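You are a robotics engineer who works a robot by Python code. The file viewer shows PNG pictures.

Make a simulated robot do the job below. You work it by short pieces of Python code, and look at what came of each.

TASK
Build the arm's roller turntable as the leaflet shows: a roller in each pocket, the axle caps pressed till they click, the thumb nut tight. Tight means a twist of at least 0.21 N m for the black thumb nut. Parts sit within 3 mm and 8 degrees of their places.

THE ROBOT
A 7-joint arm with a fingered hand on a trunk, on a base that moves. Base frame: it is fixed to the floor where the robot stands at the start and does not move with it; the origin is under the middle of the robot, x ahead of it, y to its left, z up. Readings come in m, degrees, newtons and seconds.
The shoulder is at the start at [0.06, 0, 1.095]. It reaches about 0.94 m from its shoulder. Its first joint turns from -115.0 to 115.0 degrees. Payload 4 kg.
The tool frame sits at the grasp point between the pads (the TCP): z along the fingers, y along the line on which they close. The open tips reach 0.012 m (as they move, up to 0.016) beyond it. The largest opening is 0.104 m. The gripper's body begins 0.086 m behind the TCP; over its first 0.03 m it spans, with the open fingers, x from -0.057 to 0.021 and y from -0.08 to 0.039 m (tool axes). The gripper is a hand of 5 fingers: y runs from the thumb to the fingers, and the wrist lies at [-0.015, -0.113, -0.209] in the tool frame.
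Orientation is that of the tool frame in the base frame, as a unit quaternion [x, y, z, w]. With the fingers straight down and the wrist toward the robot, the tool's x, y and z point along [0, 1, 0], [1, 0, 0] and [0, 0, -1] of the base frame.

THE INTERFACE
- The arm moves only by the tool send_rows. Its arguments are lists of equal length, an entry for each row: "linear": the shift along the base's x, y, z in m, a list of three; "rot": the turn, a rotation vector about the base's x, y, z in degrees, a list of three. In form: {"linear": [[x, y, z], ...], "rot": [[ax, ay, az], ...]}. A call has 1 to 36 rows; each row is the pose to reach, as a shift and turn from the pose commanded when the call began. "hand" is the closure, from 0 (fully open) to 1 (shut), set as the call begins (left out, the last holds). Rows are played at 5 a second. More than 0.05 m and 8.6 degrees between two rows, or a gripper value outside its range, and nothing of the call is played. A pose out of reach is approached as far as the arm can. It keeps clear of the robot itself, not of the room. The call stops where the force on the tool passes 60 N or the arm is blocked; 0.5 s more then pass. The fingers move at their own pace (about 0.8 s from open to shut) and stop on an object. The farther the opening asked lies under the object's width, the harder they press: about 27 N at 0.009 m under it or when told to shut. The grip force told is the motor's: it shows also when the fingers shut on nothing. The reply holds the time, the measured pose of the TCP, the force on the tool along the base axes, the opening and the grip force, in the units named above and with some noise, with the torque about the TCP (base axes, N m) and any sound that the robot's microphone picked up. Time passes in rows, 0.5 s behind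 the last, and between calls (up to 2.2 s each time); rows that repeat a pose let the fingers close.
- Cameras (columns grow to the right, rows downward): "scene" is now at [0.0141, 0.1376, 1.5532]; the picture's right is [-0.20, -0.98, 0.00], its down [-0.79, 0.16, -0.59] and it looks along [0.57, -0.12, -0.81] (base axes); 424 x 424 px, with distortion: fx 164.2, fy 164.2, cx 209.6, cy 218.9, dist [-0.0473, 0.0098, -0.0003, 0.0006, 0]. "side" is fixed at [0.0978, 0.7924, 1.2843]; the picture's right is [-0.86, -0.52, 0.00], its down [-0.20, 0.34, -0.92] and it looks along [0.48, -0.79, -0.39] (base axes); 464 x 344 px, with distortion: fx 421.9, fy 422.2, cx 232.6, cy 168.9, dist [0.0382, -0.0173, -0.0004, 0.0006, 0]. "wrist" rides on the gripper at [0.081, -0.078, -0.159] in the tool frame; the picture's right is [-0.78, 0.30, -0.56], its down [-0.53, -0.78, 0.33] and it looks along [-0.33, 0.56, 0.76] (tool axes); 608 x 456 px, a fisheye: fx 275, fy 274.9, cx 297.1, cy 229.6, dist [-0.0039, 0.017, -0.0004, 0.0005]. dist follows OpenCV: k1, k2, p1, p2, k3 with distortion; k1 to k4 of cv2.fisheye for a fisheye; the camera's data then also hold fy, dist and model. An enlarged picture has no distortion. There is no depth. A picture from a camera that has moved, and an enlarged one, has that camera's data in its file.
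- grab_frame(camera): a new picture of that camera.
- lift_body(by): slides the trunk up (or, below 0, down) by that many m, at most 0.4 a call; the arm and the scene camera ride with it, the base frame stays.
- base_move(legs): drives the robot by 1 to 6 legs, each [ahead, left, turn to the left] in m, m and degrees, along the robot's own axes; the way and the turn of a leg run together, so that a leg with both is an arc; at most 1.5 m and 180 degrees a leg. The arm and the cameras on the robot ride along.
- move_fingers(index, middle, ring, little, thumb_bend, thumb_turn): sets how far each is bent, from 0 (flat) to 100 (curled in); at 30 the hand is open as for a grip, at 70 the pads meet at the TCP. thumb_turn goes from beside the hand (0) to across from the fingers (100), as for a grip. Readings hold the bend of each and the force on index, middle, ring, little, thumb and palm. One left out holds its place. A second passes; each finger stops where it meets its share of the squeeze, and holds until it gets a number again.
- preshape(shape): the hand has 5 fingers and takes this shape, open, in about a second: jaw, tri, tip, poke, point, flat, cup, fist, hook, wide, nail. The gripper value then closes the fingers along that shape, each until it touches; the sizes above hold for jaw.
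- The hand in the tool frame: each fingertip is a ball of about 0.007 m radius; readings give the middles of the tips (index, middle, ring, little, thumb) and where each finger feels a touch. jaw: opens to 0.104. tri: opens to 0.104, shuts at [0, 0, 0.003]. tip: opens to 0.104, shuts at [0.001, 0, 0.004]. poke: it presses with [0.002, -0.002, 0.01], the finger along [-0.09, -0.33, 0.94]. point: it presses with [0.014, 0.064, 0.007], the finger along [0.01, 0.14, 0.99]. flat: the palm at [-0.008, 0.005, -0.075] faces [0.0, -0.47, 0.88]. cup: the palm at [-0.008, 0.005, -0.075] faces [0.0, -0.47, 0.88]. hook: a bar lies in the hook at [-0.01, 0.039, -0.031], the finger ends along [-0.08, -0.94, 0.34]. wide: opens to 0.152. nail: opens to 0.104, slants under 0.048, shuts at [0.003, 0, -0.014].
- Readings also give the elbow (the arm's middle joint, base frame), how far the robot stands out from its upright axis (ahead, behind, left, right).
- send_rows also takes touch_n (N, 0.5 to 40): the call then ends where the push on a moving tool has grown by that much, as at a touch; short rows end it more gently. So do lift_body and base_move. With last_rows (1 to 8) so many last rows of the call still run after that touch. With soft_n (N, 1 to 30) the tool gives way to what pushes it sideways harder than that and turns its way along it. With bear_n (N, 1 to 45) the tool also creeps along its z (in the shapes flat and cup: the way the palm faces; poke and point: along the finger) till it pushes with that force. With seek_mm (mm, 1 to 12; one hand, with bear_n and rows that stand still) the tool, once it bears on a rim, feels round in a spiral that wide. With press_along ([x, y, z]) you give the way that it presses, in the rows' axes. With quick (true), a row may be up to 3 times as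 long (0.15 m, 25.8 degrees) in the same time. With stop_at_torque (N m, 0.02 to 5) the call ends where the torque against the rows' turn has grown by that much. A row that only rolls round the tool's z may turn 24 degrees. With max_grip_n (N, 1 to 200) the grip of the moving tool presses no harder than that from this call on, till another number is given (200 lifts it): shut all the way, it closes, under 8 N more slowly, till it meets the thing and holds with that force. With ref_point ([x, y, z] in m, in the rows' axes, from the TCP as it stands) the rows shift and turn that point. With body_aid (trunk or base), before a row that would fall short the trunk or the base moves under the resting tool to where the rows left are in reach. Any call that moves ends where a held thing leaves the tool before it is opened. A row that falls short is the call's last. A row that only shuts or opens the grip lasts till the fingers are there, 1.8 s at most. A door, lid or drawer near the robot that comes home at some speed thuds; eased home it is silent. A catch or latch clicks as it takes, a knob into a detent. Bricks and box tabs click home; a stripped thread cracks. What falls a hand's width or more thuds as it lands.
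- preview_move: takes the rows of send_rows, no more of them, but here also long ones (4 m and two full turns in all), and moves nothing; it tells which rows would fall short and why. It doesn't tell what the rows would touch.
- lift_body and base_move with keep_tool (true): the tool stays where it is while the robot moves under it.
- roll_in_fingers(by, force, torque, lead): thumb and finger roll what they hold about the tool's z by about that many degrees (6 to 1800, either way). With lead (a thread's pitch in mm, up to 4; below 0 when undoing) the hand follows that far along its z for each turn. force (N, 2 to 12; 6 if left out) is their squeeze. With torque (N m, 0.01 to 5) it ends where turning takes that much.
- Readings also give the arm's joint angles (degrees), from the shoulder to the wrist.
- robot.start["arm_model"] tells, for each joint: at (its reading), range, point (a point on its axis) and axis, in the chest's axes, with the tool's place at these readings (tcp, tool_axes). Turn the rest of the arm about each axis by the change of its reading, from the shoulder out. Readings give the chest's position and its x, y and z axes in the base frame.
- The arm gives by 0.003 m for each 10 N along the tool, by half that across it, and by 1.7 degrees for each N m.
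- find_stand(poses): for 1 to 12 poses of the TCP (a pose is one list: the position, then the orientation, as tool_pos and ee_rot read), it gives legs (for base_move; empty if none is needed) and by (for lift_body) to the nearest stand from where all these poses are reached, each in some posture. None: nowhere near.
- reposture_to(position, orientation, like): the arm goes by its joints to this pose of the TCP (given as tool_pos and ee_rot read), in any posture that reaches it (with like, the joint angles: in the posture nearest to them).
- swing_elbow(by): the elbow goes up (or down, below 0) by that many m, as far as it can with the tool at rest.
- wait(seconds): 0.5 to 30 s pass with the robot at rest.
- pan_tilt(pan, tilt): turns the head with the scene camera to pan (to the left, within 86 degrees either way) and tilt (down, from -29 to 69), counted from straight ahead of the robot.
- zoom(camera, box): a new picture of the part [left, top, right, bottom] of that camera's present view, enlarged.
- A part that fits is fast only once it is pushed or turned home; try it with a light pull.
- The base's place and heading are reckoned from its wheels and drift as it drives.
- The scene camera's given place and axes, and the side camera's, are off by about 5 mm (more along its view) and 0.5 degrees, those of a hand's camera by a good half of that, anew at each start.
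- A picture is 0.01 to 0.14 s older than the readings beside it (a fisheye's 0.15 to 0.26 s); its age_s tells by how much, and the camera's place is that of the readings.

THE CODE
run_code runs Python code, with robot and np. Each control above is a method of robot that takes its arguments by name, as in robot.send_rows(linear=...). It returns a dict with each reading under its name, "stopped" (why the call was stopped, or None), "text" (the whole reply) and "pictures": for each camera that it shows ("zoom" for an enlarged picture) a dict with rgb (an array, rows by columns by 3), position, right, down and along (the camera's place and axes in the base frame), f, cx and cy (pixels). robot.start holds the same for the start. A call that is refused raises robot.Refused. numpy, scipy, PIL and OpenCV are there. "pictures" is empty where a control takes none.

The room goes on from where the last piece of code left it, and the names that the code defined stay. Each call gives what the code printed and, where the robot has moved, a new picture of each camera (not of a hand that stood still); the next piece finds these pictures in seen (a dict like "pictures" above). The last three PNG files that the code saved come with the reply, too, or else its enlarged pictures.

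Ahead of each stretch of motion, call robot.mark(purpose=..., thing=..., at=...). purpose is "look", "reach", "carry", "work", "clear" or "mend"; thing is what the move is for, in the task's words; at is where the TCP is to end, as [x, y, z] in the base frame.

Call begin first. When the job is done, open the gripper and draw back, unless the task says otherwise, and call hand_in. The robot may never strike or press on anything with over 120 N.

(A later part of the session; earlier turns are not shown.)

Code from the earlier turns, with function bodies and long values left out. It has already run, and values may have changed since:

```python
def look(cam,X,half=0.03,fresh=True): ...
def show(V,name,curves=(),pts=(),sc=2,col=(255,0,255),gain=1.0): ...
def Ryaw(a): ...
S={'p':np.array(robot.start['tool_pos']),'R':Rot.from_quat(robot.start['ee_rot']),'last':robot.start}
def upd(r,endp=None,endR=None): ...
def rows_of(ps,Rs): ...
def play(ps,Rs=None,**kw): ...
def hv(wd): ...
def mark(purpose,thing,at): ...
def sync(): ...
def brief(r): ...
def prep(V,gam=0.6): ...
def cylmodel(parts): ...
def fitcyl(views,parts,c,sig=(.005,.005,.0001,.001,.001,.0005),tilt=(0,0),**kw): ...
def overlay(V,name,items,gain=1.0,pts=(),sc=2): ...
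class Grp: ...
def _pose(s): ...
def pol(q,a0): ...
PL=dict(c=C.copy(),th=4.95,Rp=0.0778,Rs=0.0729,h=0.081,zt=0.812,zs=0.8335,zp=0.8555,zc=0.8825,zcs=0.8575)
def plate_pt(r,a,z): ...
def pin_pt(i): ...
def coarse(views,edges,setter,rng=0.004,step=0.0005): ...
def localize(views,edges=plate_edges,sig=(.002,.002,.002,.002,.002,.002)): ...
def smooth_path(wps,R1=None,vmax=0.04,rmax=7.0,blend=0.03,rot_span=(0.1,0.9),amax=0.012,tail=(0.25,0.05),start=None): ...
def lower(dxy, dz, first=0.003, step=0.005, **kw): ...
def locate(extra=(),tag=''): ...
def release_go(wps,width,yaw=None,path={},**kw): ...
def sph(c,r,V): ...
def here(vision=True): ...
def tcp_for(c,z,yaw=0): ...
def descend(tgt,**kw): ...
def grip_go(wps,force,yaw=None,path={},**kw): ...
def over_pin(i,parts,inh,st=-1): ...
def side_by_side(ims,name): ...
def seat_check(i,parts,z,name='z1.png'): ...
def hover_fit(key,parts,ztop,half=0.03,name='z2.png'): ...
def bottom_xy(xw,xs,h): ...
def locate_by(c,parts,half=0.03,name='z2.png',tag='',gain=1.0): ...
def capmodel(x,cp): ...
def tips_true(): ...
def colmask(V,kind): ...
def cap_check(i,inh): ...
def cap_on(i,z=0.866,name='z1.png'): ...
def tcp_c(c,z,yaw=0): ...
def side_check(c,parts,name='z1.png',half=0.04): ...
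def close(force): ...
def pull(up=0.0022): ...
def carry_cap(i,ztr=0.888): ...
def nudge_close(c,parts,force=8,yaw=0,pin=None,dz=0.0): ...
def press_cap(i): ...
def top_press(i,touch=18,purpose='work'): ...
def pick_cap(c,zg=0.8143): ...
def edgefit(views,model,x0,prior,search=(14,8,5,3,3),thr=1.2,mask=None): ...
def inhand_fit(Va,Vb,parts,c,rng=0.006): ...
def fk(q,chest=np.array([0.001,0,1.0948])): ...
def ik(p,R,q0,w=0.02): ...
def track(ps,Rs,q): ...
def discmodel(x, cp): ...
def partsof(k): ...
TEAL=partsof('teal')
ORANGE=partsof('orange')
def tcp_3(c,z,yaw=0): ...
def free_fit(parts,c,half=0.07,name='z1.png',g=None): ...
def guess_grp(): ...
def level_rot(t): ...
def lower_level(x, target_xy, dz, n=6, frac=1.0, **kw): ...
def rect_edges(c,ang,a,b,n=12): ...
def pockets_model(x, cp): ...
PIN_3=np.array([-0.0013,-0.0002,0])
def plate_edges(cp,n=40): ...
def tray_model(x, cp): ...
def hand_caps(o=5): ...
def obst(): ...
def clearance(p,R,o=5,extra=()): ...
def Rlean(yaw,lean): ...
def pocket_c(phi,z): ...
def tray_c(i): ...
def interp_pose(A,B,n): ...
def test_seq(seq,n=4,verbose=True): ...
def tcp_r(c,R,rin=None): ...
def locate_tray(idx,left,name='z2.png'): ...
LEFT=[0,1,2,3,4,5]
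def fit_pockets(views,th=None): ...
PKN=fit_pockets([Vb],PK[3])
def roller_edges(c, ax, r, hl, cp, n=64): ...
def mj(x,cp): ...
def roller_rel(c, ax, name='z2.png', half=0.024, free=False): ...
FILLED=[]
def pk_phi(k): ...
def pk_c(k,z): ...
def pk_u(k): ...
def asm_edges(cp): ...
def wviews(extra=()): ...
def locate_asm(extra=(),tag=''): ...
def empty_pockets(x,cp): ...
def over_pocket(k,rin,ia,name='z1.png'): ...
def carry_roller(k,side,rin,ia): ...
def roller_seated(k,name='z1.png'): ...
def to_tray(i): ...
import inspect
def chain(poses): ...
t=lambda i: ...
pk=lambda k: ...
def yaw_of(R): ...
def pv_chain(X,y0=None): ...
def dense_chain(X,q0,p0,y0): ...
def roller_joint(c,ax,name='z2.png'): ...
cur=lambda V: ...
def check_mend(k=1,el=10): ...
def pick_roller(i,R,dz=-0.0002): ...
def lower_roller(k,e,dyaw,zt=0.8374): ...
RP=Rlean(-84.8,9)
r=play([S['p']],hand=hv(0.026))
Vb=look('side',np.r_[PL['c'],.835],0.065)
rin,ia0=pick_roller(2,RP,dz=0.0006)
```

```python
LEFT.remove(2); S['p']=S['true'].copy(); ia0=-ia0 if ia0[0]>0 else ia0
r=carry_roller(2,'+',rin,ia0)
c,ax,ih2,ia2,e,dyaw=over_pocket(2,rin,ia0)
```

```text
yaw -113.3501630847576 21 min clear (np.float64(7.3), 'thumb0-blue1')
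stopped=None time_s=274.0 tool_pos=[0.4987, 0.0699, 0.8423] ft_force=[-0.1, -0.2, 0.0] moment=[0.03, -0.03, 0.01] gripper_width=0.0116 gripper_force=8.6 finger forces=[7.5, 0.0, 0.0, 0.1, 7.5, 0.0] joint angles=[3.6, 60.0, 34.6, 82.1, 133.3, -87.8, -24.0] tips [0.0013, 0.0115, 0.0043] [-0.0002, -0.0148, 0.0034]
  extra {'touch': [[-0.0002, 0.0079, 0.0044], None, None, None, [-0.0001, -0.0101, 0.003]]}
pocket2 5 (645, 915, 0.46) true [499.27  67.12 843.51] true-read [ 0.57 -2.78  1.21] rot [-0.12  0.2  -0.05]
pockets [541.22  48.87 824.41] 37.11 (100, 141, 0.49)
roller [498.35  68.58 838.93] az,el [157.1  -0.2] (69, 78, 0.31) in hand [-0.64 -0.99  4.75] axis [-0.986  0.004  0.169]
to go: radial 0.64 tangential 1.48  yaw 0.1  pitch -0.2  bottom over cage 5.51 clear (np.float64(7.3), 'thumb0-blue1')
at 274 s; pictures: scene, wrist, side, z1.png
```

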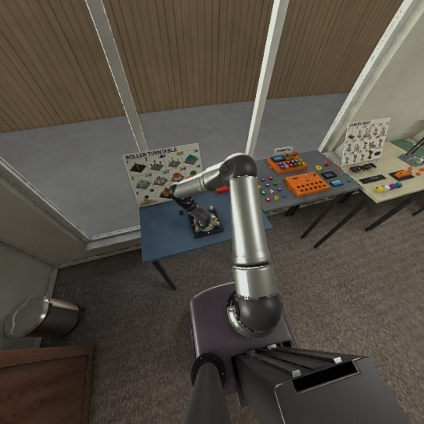

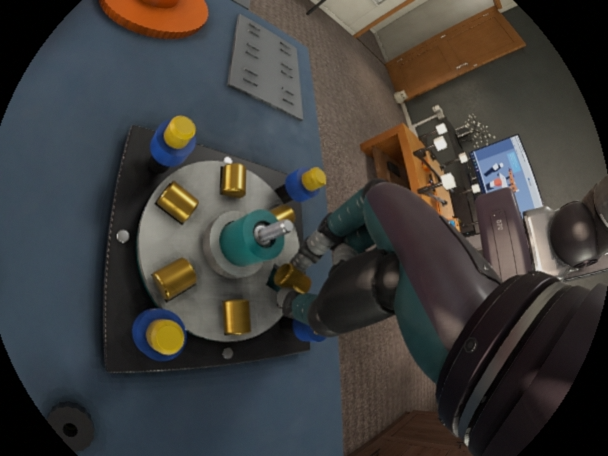

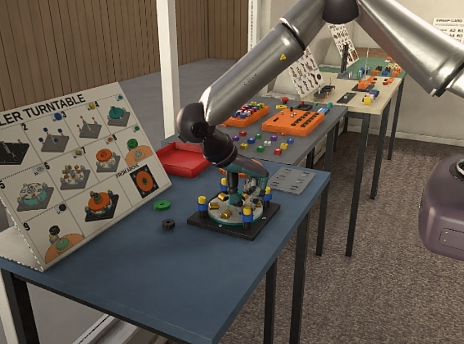

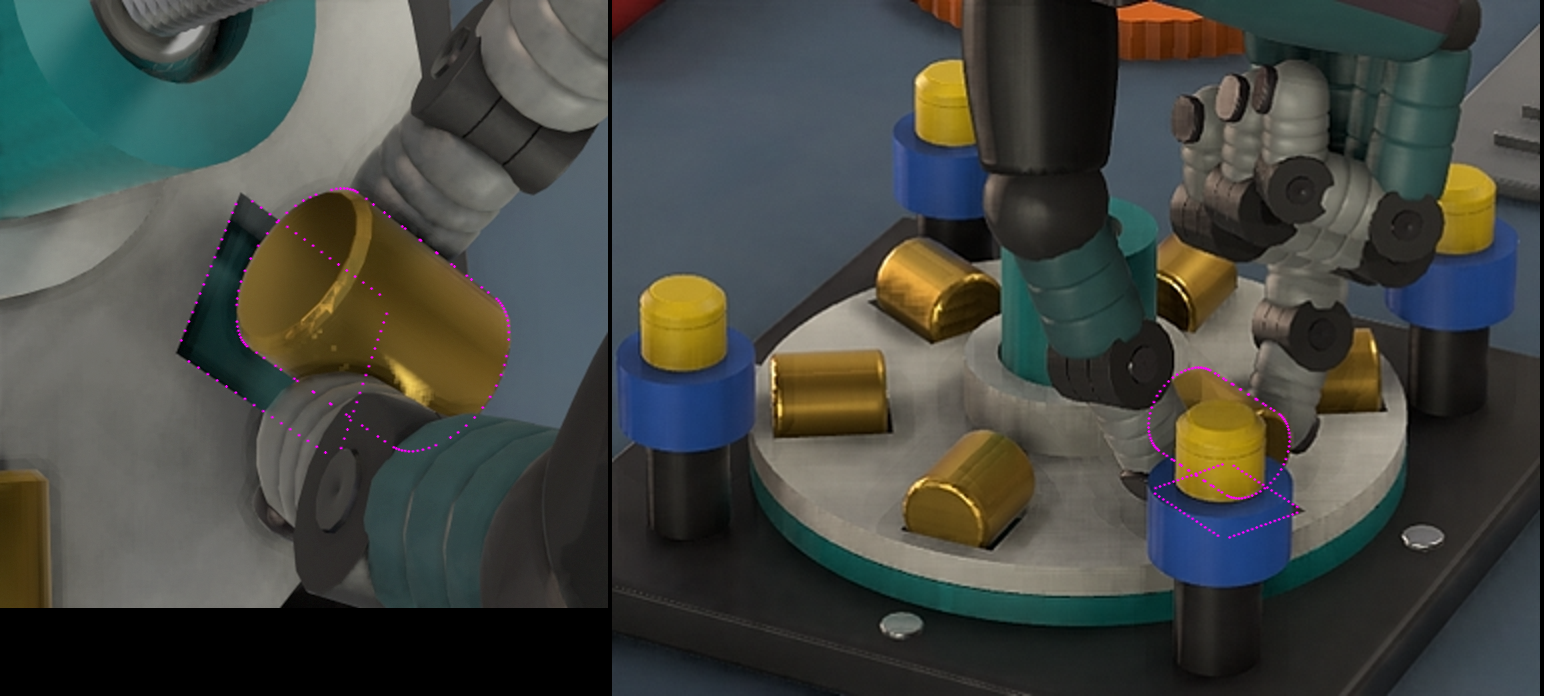

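```python
PKN[2]=0.8242
r=lower_roller(2,e,dyaw,zt=0.8378)
c,ax,ih2,ia2,e,dyaw=over_pocket(2,rin,ia0)
```

```text
stopped=None time_s=275.6 tool_pos=[0.4969, 0.0677, 0.8373] ft_force=[0.0, 0.7, -1.1] moment=[-0.01, 0.0, -0.02] gripper_width=0.0116 gripper_force=8.1 finger forces=[7.5, 0.0, 0.0, 0.0, 7.6, 0.0] joint angles=[3.8, 60.3, 34.4, 82.6, 133.0, -87.1, -23.7] tips [0.0013, 0.0115, 0.0043] [-0.0002, -0.0148, 0.0034]
  extra {'touch': [[0.0001, 0.0081, 0.0038], None, None, None, [-0.0004, -0.0109, 0.0026]]}
pocket2 5 (681, 957, 0.48) true [497.45  65.21 838.06] true-read [ 0.55 -2.49  0.76] rot [-0.1   0.17  0.1 ]
pockets [541.28  48.99 824.41] 37.28 (100, 137, 0.36)
roller [496.71  66.74 833.68] az,el [156.8  -0.2] (73, 83, 0.29) in hand [-0.54 -1.13  4.53] axis [-0.986  0.001  0.169]
to go: radial -0.16 tangential -0.84  yaw 0.4  pitch -0.2  bottom over cage 0.27 clear (np.float64(7.2), 'thumb0-blue1')
at 276 s; pictures: scene, wrist, side, z1.png
```

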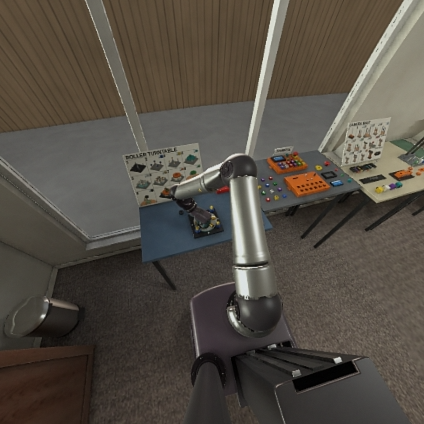

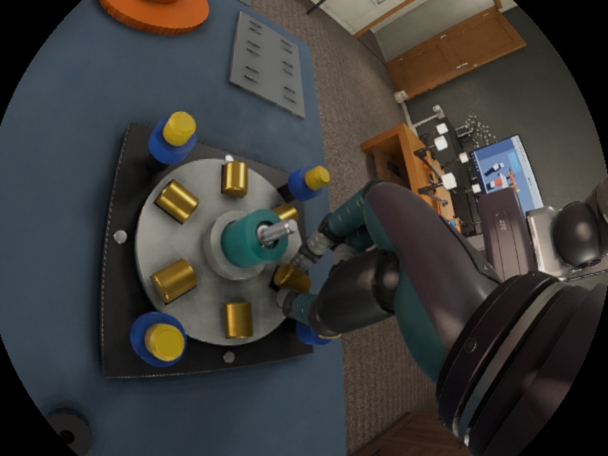

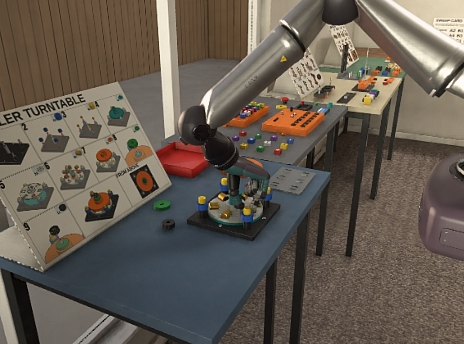

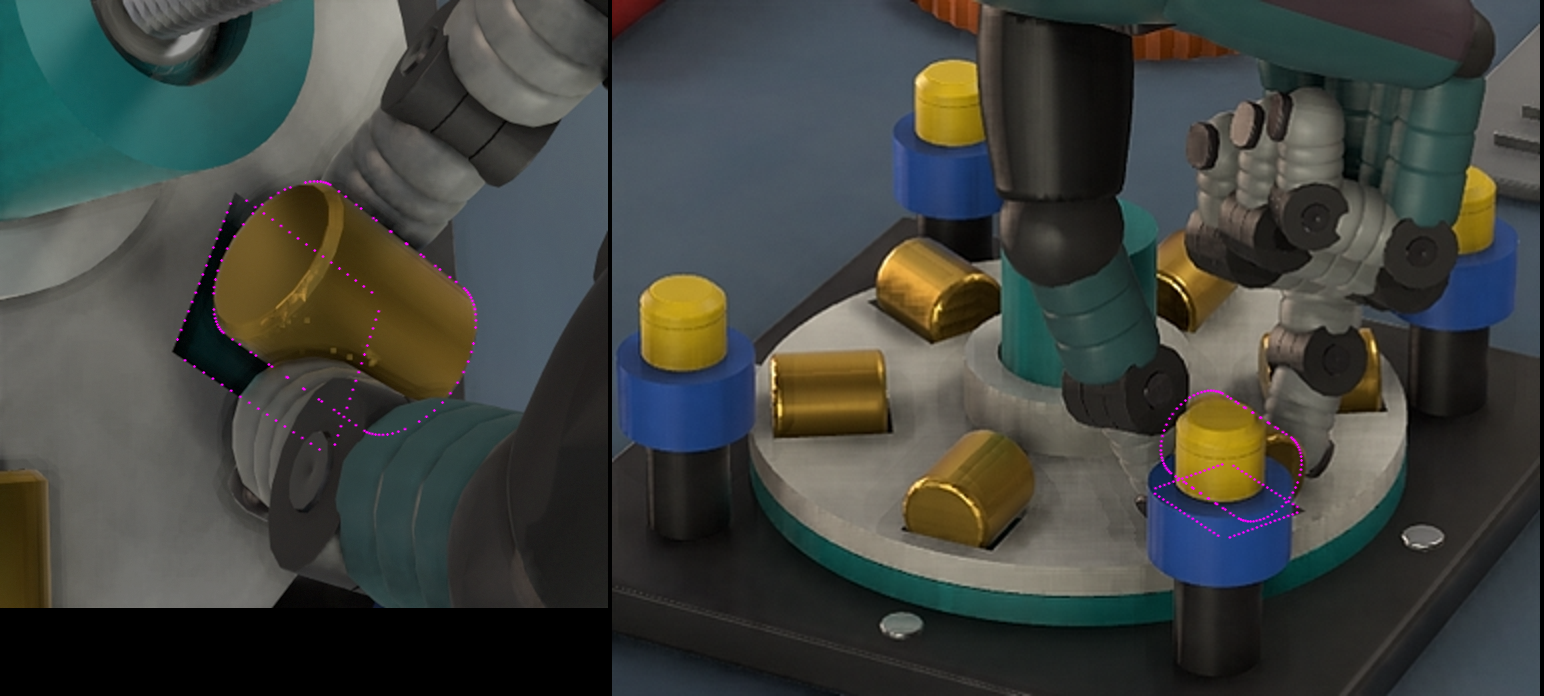

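```python
mark('clear','brass roller',S['p']); r=play([S['p']],hand=hv(0.026)); brief(r); roller_seated(2,name='z1.png')
```

```text
stopped=None time_s=277.1 tool_pos=[0.4968, 0.0677, 0.8375] ft_force=[-0.1, 0.8, 0.2] moment=[0.01, 0.03, 0.03] gripper_width=0.0258 gripper_force=0.0 finger forces=[0.1, 0.0, 0.1, 0.0, 0.1, 0.0] joint angles=[3.8, 60.3, 34.4, 82.6, 133.0, -87.1, -23.7] tips [-0.0003, 0.0198, 0.0044] [-0.0001, -0.021, 0.0036]
  extra {'mean force': [0.12, 0.15, -0.13]}
seated2 5 (642, 929, 0.46) true [496.62  65.3  837.92] true-read [-0.18 -2.4   0.42] rot [-0.22  0.16  0.12]
roller [497.14  66.94 827.3 ] az,el [155.8   0.3] (64, 85, 0.56) in hand [ 1.59 -1.76 10.5 ] axis [-0.987 -0.018  0.16 ]
off [-0.04 -0.52  0.3 ]
at 277 s; pictures: scene, wrist, side, z1.png
```

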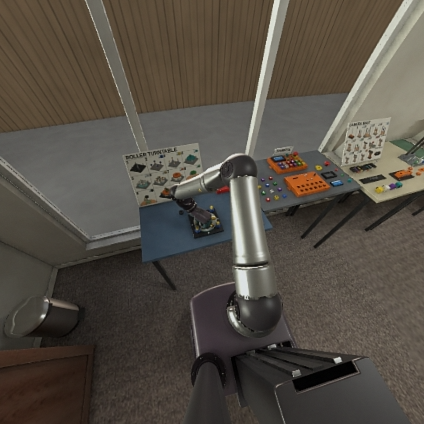

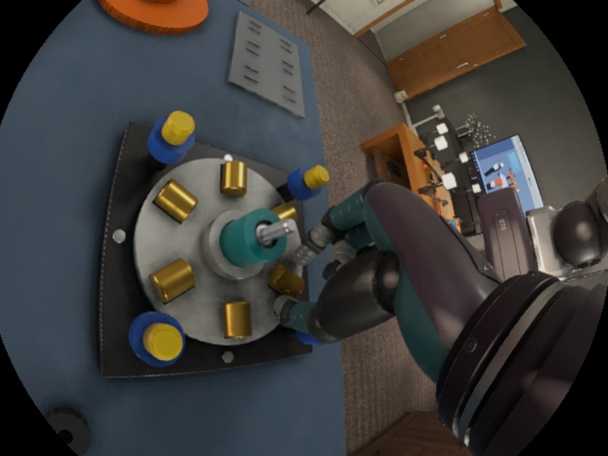

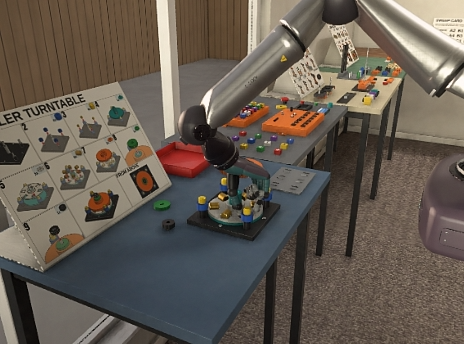

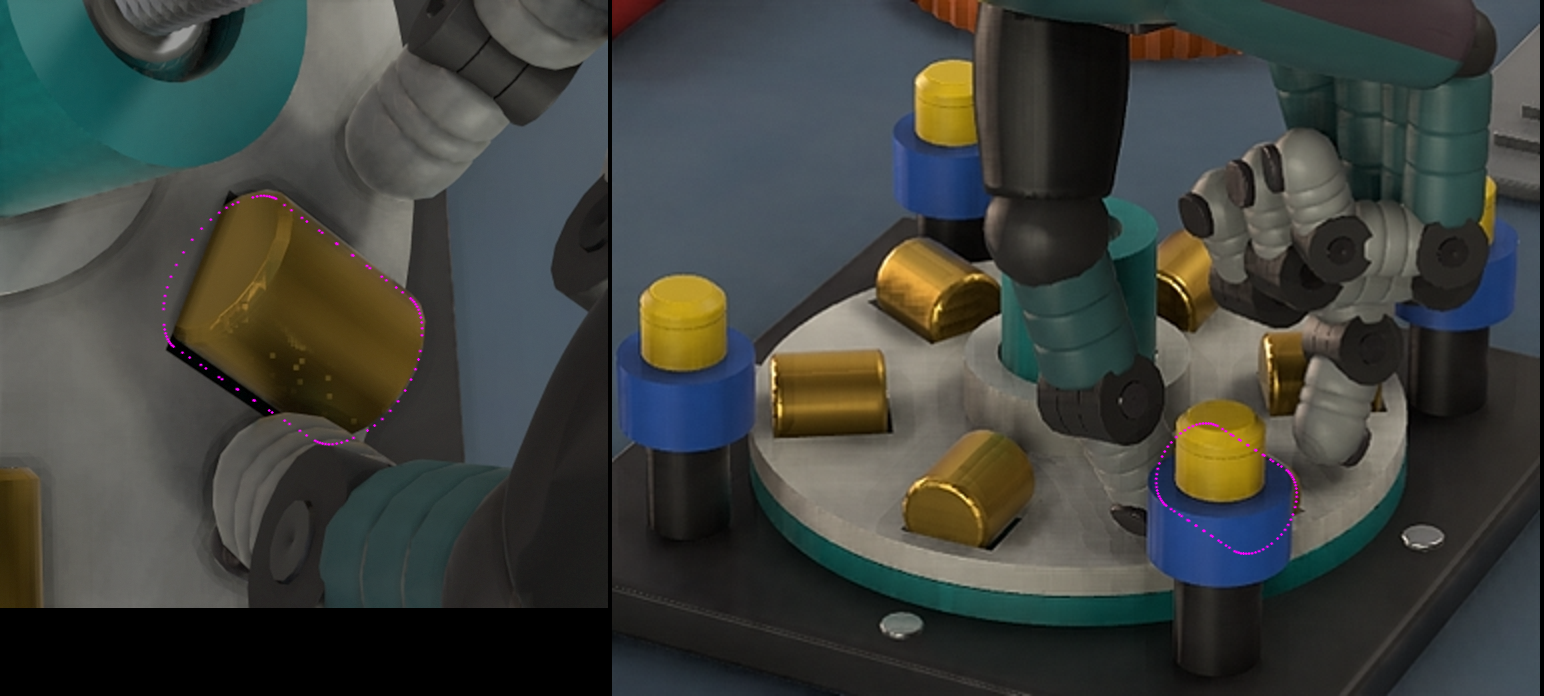

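```python
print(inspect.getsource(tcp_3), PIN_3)
OC=np.array([.6713,-.1991,.8237]); YP=-10
S['p']=S['true'].copy(); R1=Ryaw(YP); g=np.r_[(OC-R1.apply(np.r_[PIN_3[:2],0]))[:2],0.8230]; g2=g+[0,0,0.027]
wps=[np.r_[S['p'][:2],0.915],np.r_[g2[:2],0.905],g2]; pth=dict(vmax=0.04,amax=0.012,blend=0.03,tail=(.4,.12,.02),rot_span=(0.16,0.92),rmax=8.3)
ps,Rs=smooth_path(wps,R1,**pth); print(len(ps),'min clear',min(clearance(p,R_,o=4) for p,R_ in zip(ps,Rs)))
pv=robot.preview_move(**rows_of(ps,Rs))['text']; print(pv); print(track(ps,Rs,S['last']['joint angles'])[-1])
assert pv.startswith('every')
mark('reach','orange platter',g)
r=play(ps,Rs); brief(r)
r=robot.preshape(shape='tri'); upd(r); brief(r)
q=locate_by(OC,ORANGE,half=0.07,tag='platter')
side_check(OC,ORANGE,half=0.07)
Vb=look('side',np.r_[PL['c'],.835],0.065)
show(Vb,'z3.png',curves=[roller_edges(pk_c(k,.827),pk_u(k),0,0,Vb.pose()[1])[0] for k in FILLED],sc=2)
```

```text
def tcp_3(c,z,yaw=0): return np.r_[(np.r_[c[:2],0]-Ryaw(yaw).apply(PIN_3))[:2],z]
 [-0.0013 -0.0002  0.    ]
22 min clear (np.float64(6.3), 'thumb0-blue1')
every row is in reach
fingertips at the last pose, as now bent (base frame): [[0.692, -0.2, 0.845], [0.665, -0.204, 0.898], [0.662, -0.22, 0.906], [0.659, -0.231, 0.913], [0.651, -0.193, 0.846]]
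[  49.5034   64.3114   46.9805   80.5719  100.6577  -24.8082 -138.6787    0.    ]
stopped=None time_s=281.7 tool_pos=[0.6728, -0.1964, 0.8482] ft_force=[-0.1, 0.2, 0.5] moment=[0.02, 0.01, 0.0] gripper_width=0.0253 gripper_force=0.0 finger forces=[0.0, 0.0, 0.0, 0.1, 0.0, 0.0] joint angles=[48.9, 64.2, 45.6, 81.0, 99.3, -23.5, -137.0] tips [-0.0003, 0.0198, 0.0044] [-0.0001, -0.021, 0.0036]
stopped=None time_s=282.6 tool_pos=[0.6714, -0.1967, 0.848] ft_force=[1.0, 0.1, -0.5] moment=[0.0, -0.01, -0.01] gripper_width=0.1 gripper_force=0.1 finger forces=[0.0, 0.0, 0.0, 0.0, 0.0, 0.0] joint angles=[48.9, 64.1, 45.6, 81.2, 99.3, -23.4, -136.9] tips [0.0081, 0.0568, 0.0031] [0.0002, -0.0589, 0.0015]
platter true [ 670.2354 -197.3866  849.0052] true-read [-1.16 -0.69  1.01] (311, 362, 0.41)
at 283 s; pictures: scene, wrist, side, z2.png, z1.png, z3.png
```

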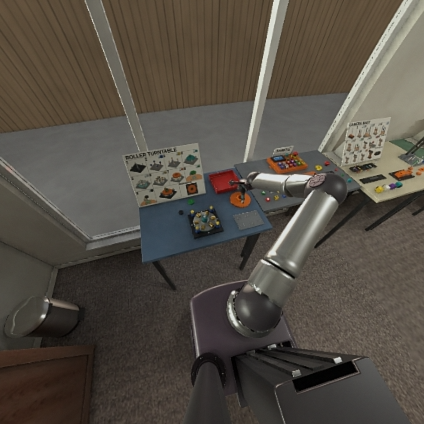

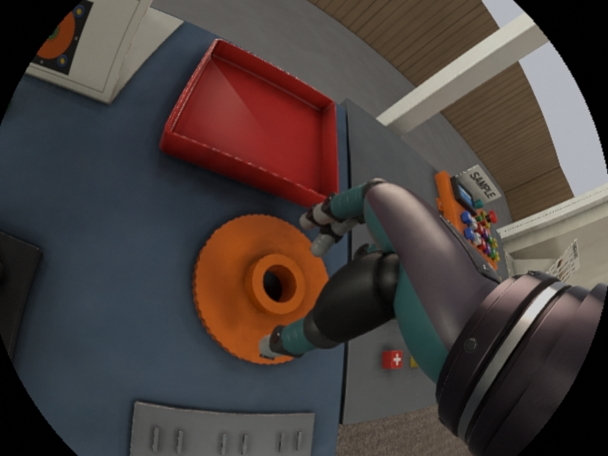

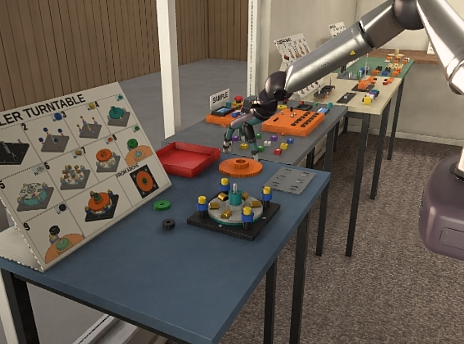

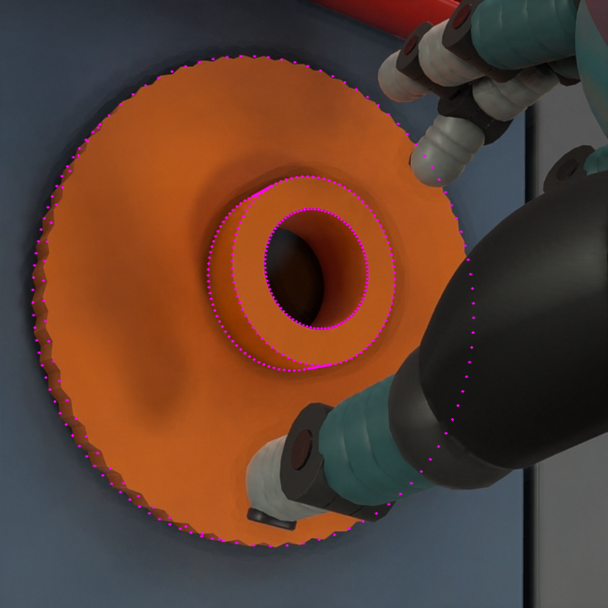

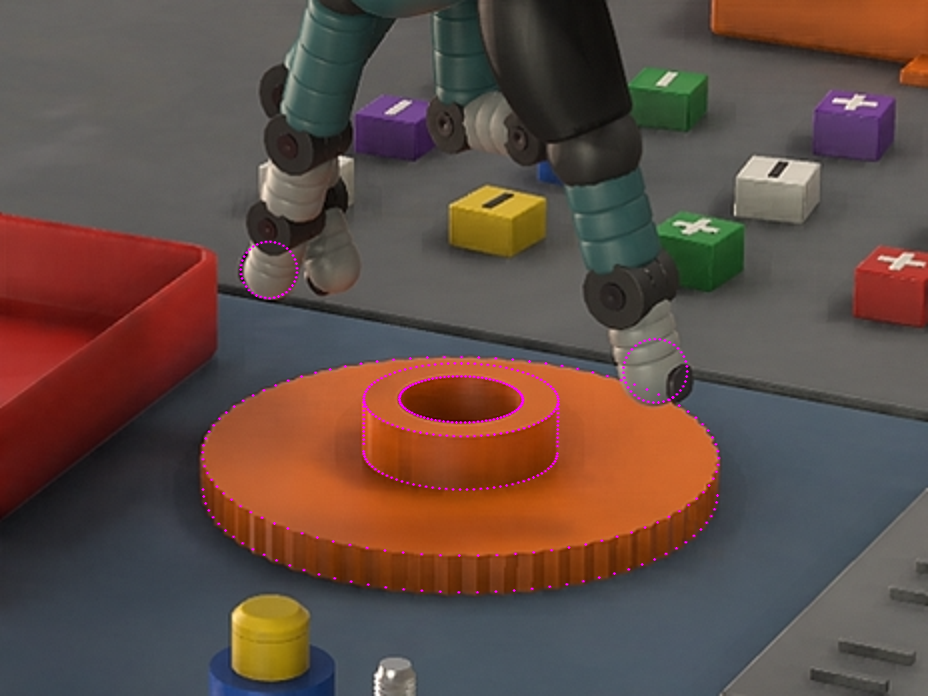

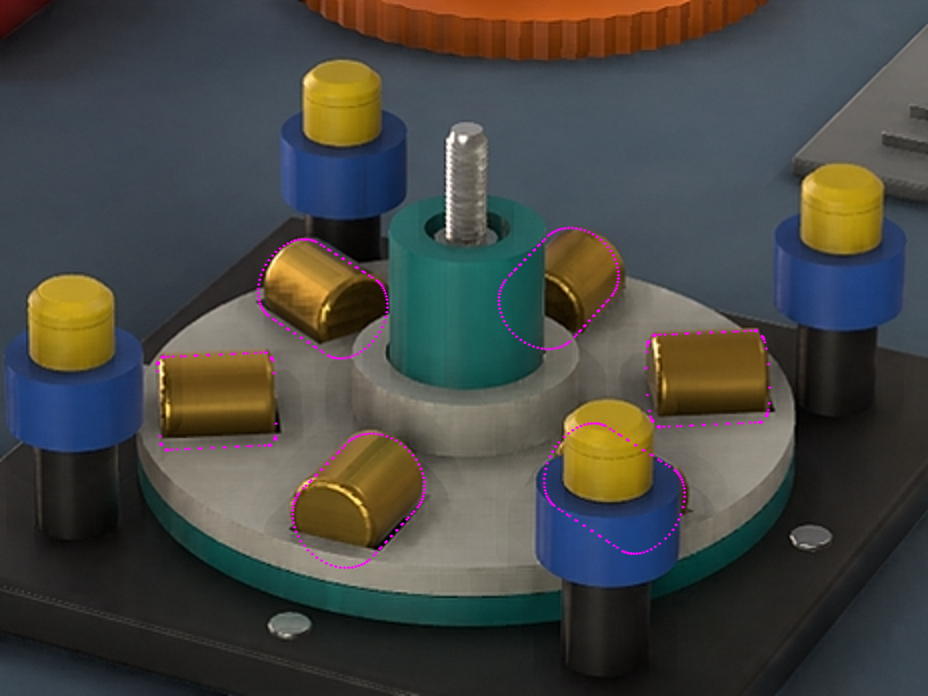

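```python
S['p']=S['true'].copy(); p0=S['p'].copy(); tgt=tcp_3(OC,0.8234,YP); d=tgt-p0; print(d*1000)
mark('reach','orange platter',tgt)
fs=(.15,.35,.55,.75,.9,.98,1,1)
r=play([p0+np.r_[d[:2]*min(1,f*2),d[2]*f] for f in fs],hand=hv(0.058),touch_n=4); brief(r); print(r['fingertips'])
q=locate_by(OC,ORANGE,half=0.07,tag='platter')
print('hub in hand',S['Rm'].inv().apply(OC-S['true'])*1000)
side_check(OC,ORANGE,half=0.05)
```

```text
[  1.4873  -0.4679 -25.6052]
stopped=None time_s=284.4 tool_pos=[0.6739, -0.1965, 0.8221] ft_force=[-0.8, -0.7, 0.6] moment=[0.0, -0.02, -0.03] gripper_width=0.0585 gripper_force=0.0 finger forces=[0.0, 0.0, 0.0, 0.0, 0.0, 0.0] joint angles=[47.2, 66.6, 42.9, 79.9, 95.9, -21.2, -133.5] tips [0.0079, 0.0359, 0.0037] [-0.0001, -0.0376, 0.0035]
[[0.0079, 0.0359, 0.0037], [-0.0087, 0.0361, 0.0041], [-0.0246, -0.007, -0.0546], [-0.036, -0.0079, -0.0628], [-0.0001, -0.0376, 0.0035]]
platter true [ 672.8146 -197.1883  823.2263] true-read [-1.09 -0.69  1.13] (283, 360, 0.47)
hub in hand [-2.1428 -1.1679 -0.466 ]
at 284 s; pictures: scene, wrist, side, z2.png, z1.png
```

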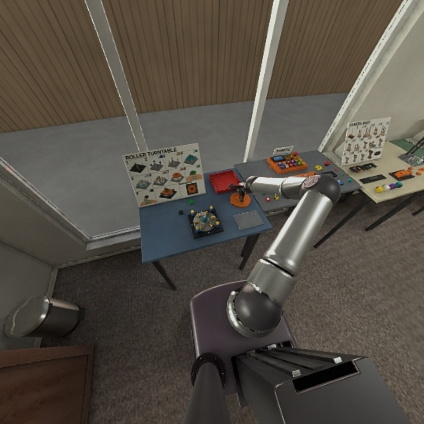

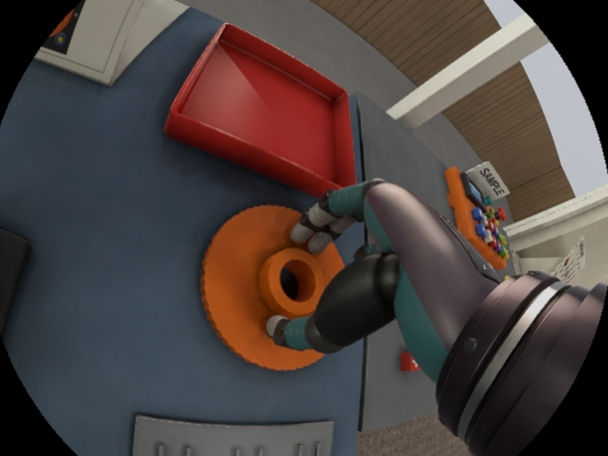

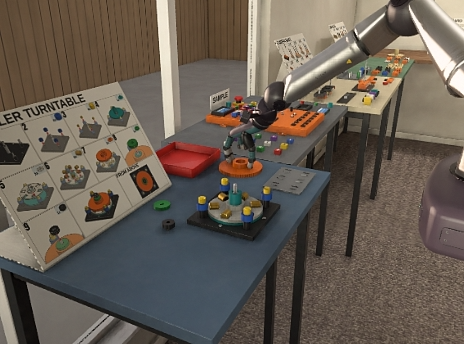

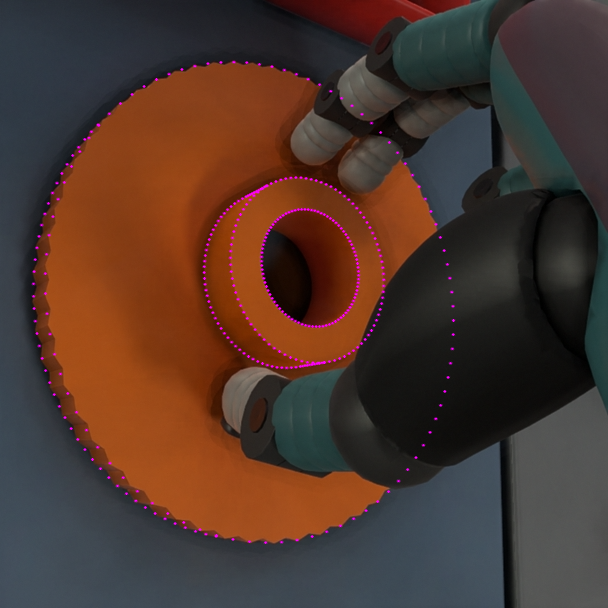

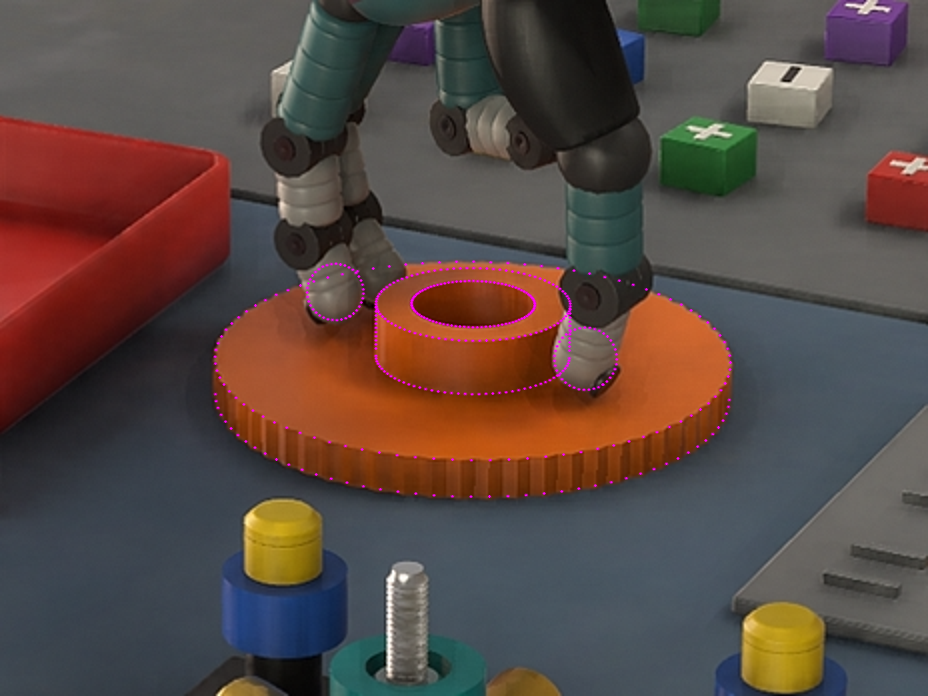

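```python
mark('reach','orange platter',S['p']); r=close(12); print(r['fingertips'])
sync(); S['true']=S['true']; g=guess_grp(); 
Vb=look('side',OC-[0,0,.01],0.06); xs,q=fitcyl([Vb],ORANGE,OC,sig=(.003,.003,.0005,.02,.02,.000001),search=(8,5,3,3)); print(xs*1000,q)
show(Vb,'z1.png',curves=[cylmodel(ORANGE)(xs,Vb.pose()[1])[0]],sc=2)
```

```text
stopped=None time_s=287.0 tool_pos=[0.6736, -0.196, 0.8235] ft_force=[0.2, -0.2, -0.6] moment=[0.0, -0.03, 0.01] gripper_width=0.0399 gripper_force=11.7 finger forces=[5.4, 6.0, 0.0, 0.1, 11.6, 0.1] joint angles=[47.2, 66.3, 42.8, 80.2, 95.7, -21.1, -133.1] tips [0.0083, 0.0263, 0.0036] [0.0001, -0.0294, 0.0019]
  extra {'mean force': [0.05, 0.02, 0.0], 'touch': [[0.0075, 0.0215, 0.0046], [-0.0081, 0.0224, 0.0033], None, None, [-0.0001, -0.0239, 0.0033]]}
[[0.0083, 0.0263, 0.0036], [-0.0082, 0.026, 0.0038], [-0.0247, -0.0049, -0.0647], [-0.0352, -0.0063, -0.0704], [0.0001, -0.0294, 0.0019]]
[ 671.134  -198.1593  824.1345   -1.7015   -7.9874    0.    ] (331, 367, 0.19)
at 287 s; pictures: scene, wrist, side, z1.png
```

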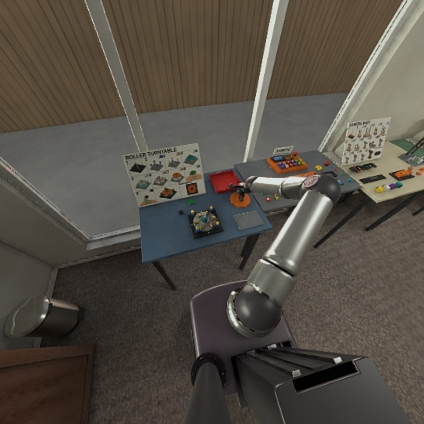

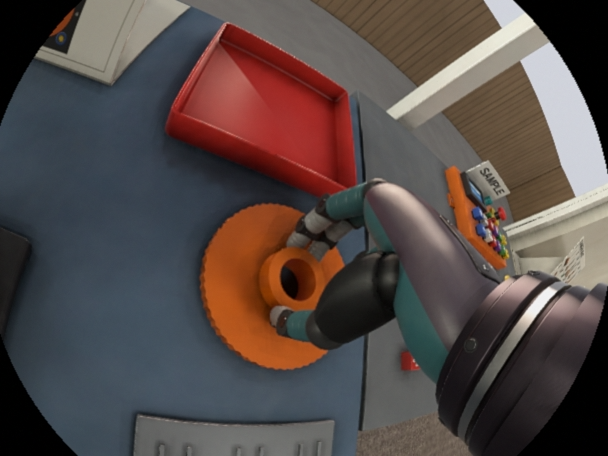

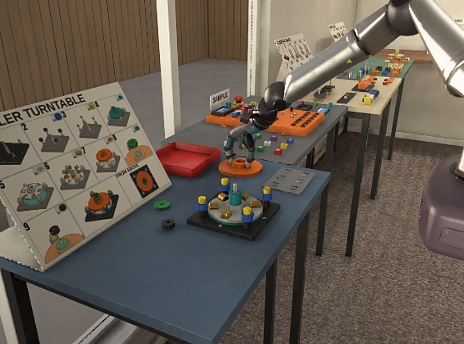

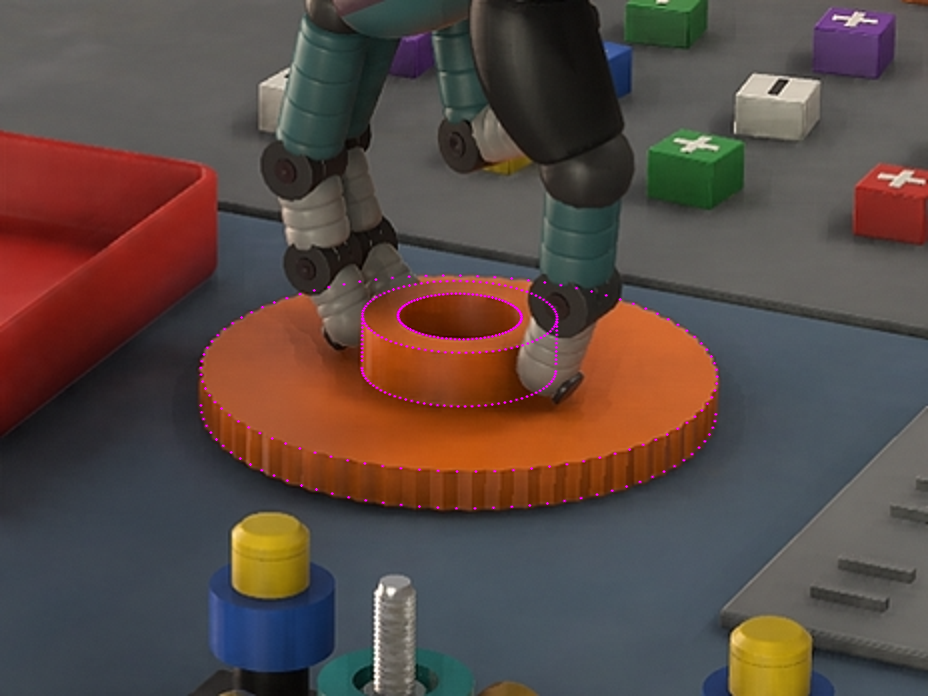

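```python
S['p']=np.array(S['last']['tool_pos'])+[-.0011,-.0007,.0008]; off=np.array(xs[:3])-S['p']; print('top centre from TCP',off*1000)
HUB=np.array([0.5406,0.0493,0.8619]); tgt=np.r_[HUB[:2],0.868+0.0237]-off
wps=[np.r_[S['p'][:2],0.925],np.r_[tgt[:2],0.932],tgt]; pth=dict(vmax=0.028,amax=0.008,blend=0.022,tail=(.5,.2,.06,0))
ps,Rs=smooth_path(wps,S['R'],**pth); print(len(ps))
for p in ps:
    dd=np.linalg.norm((p+off)[:2]-HUB[:2]); 
    print('%.3f:%.3f'%(dd,(p+off)[2]-0.0237),end=' ')
pv=robot.preview_move(**rows_of(ps,Rs))['text']; print(pv); assert pv.startswith('every')
mark('carry','orange platter',tgt-[0,0,.032])
r=play(ps,Rs); brief(r)
g=locate_asm(tag='over hub')
xj,xw,xs=free_fit(ORANGE,S['true']+off,half=0.07)
```

```text
top centre from TCP [-1.366  -1.4593 -0.1655]
21
0.280:0.808 0.280:0.824 0.280:0.848 0.280:0.875 0.270:0.899 0.242:0.902 0.215:0.903 0.187:0.903 0.160:0.904 0.132:0.905 0.104:0.906 0.077:0.906 0.049:0.907 0.022:0.908 0.002:0.897 0.000:0.882 0.000:0.874 0.000:0.870 0.000:0.868 0.000:0.868 0.000:0.868 every row is in reach
fingertips at the last pose, as now bent (base frame): [[0.57, 0.055, 0.887], [0.567, 0.037, 0.887], [0.534, 0.027, 0.956], [0.531, 0.017, 0.961], [0.514, 0.056, 0.888]]
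stopped=None time_s=291.9 tool_pos=[0.5423, 0.0505, 0.8928] ft_force=[-0.3, 0.6, -1.0] moment=[0.01, 0.01, -0.02] gripper_width=0.0395 gripper_force=12.7 finger forces=[5.5, 6.2, 0.0, 0.1, 11.5, 0.1] joint angles=[28.4, 41.3, 45.4, 115.9, 74.7, -34.6, -75.7] tips [0.0083, 0.0263, 0.0036] [0.0001, -0.0294, 0.0019]
  extra {'touch': [[0.0072, 0.0221, 0.0045], [-0.0077, 0.022, 0.0043], None, None, [0.0006, -0.0248, 0.0026]]}
over hub 4 (235, 319, 0.38) true [541.71  50.82 892.08] true-read [-0.59  0.32 -0.72] rot [-0.05 -0.11 -0.01]
side [539.91  50.59 893.75] tilt [ 0.35 -0.85] (337, 367, 0.29)
wrist [540.86  49.39 893.11] tilt [ 0.52 -0.75] (262, 338, 0.56)
joint [540.79  49.33 893.06] tilt [ 0.37 -0.76] (573, 697, 0.42)
at 292 s; pictures: scene, wrist, side, z1.png
```

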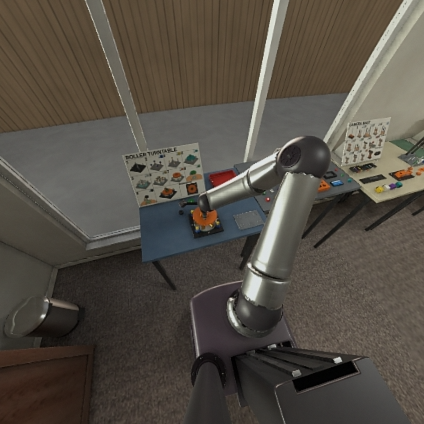

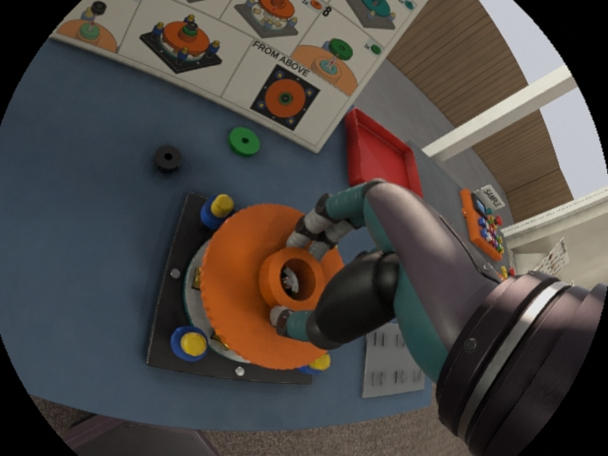

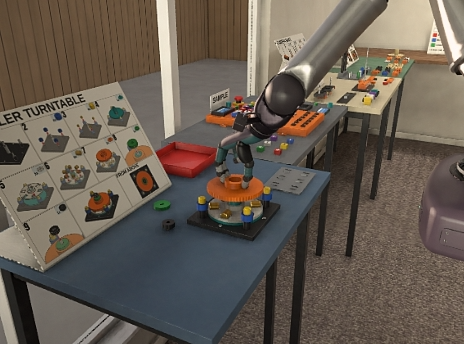

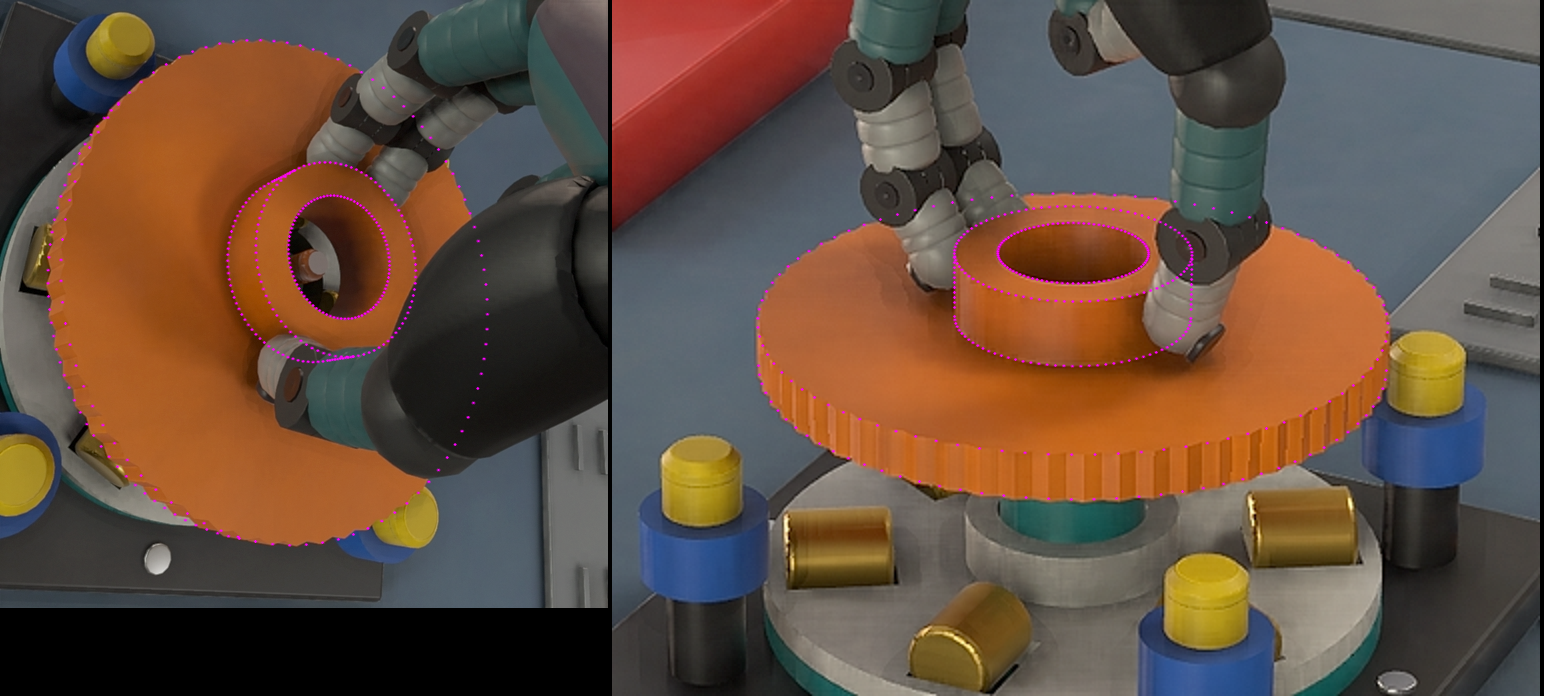

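```python
print(TEAL)
Vs=look('side',np.r_[PL['c'],.832],0.06); Vw=look('wrist',np.r_[PL['c'],.82],0.085,fresh=False); Vw.grp=S['g']
hubp=[('side',.0149,-.028,-.020)]
x,q=fitcyl([Vs],hubp,HUB,sig=(.002,.002,.00001,.00001,.00001,.0003),search=(5,3,3)); print('hub sides',x*1000,q)
rt=np.array([-0.86,-0.52,0]); v=(HUB-Vs.pose()[1]); v[2]=0; v/=np.linalg.norm(v); lat=np.array([v[1],-v[0],0]); print('lateral dir',lat,'hub lat',(x[:3]-HUB)@lat*1000,'platter bottom lat',((xj[:3]-np.r_[xj[3:5],1]*0.0237)-HUB)@lat*1000,((xs[:3]-np.r_[xs[3:5],1]*0.0237)-HUB)@lat*1000)
disc=[p_ for p_ in TEAL if p_[1]>0.04 and p_[0]=='low']
x2,q=fitcyl([Vs,Vw],disc,HUB,sig=(.002,.002,.0001,.00001,.00001,.0001),search=(5,3,3)); print('disc',x2*1000,q)
side_by_side([show(Vw,None,curves=[cylmodel(disc)(x2,Vw.pose()[1])[0]],sc=1,gain=1.3),show(Vs,None,curves=[cylmodel(hubp)(x,Vs.pose()[1])[0],cylmodel(disc)(x2,Vs.pose()[1])[0]],sc=2)],'z1.png')
```

```text
[('top', np.float64(0.014886983071656161), 0, 0), ('top', np.float64(0.008105261029361599), 0, 0), ('side', np.float64(0.014886983071656161), np.float64(-0.04186880615762878), -0.001), ('low', np.float64(0.014886983071656161), np.float64(-0.04386880615762878), 0), ('top', np.float64(0.06361910676325744), np.float64(-0.04386880615762878), 0), ('low', np.float64(0.06361910676325744), np.float64(-0.0501661813976193), 0)]
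hub sides [540.7285  49.5236 861.9     -0.      -0.       0.1616] (18, 22, 0.2)
lateral dir [-0.8576 -0.5143  0.    ] hub lat -0.225179001429142 platter bottom lat -0.2142835862427 -0.13082303742615597
disc [540.5939  49.1793 862.0852   0.      -0.0001  -0.0308] (71, 86, 0.44)
at 292 s; pictures: z1.png
```

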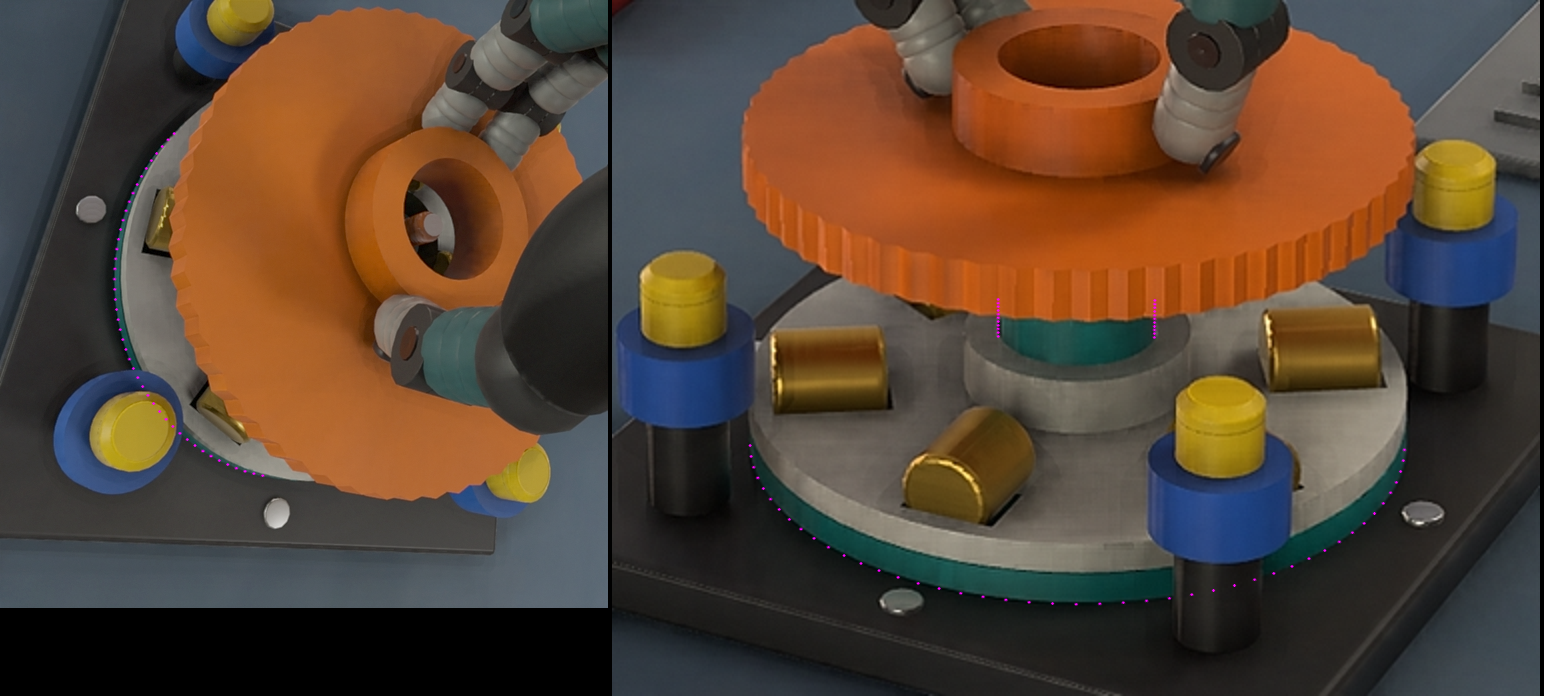

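```python
S['p']=S['true'].copy(); p0=S['p'].copy(); d=np.array([0,-.0003,0])
zs=[.002,.0045,.007,.009,.012,.016,.020,.024,.028,.031,.033,.0345]
mark('carry','orange platter',p0+d-[0,0,.0334])
r=play([p0+d-[0,0,z] for z in zs],touch_n=3.5); brief(r)
drop=0.8928-r['tool_pos'][2]; print('drop',drop)
g=locate_asm(tag='down')
xj,xw,xs=free_fit(ORANGE,S['true']+off+[0,0,.001],half=0.07)
```

```text
stopped=None time_s=294.6 tool_pos=[0.5434, 0.0512, 0.8589] ft_force=[-1.7, 0.6, 1.6] moment=[0.0, 0.05, -0.04] gripper_width=0.0392 gripper_force=12.1 finger forces=[5.3, 5.8, 0.0, 0.1, 12.7, 0.1] joint angles=[26.9, 46.9, 43.2, 115.6, 65.1, -36.7, -68.3] tips [0.0083, 0.0263, 0.0036] [-0.0005, -0.03, 0.0028]
  extra {'touch': [[0.007, 0.0226, 0.0037], [-0.0081, 0.0214, 0.004], None, None, [-0.0006, -0.0247, 0.003]]}
drop 0.03390000000000004
down 3 (212, 298, 0.41) true [542.6   50.27 859.78] true-read [-0.8  -0.93  0.88] rot [-0.07 -0.04 -0.02]
side [540.72  49.7  860.4 ] tilt [ 0.11 -0.08] (291, 353, 0.32)
wrist [541.33  48.96 860.67] tilt [-0.   -0.49] (231, 336, 0.48)
joint [541.54  48.56 859.78] tilt [ 0.02 -0.09] (506, 689, 0.5)
at 295 s; pictures: scene, wrist, side, z1.png
```

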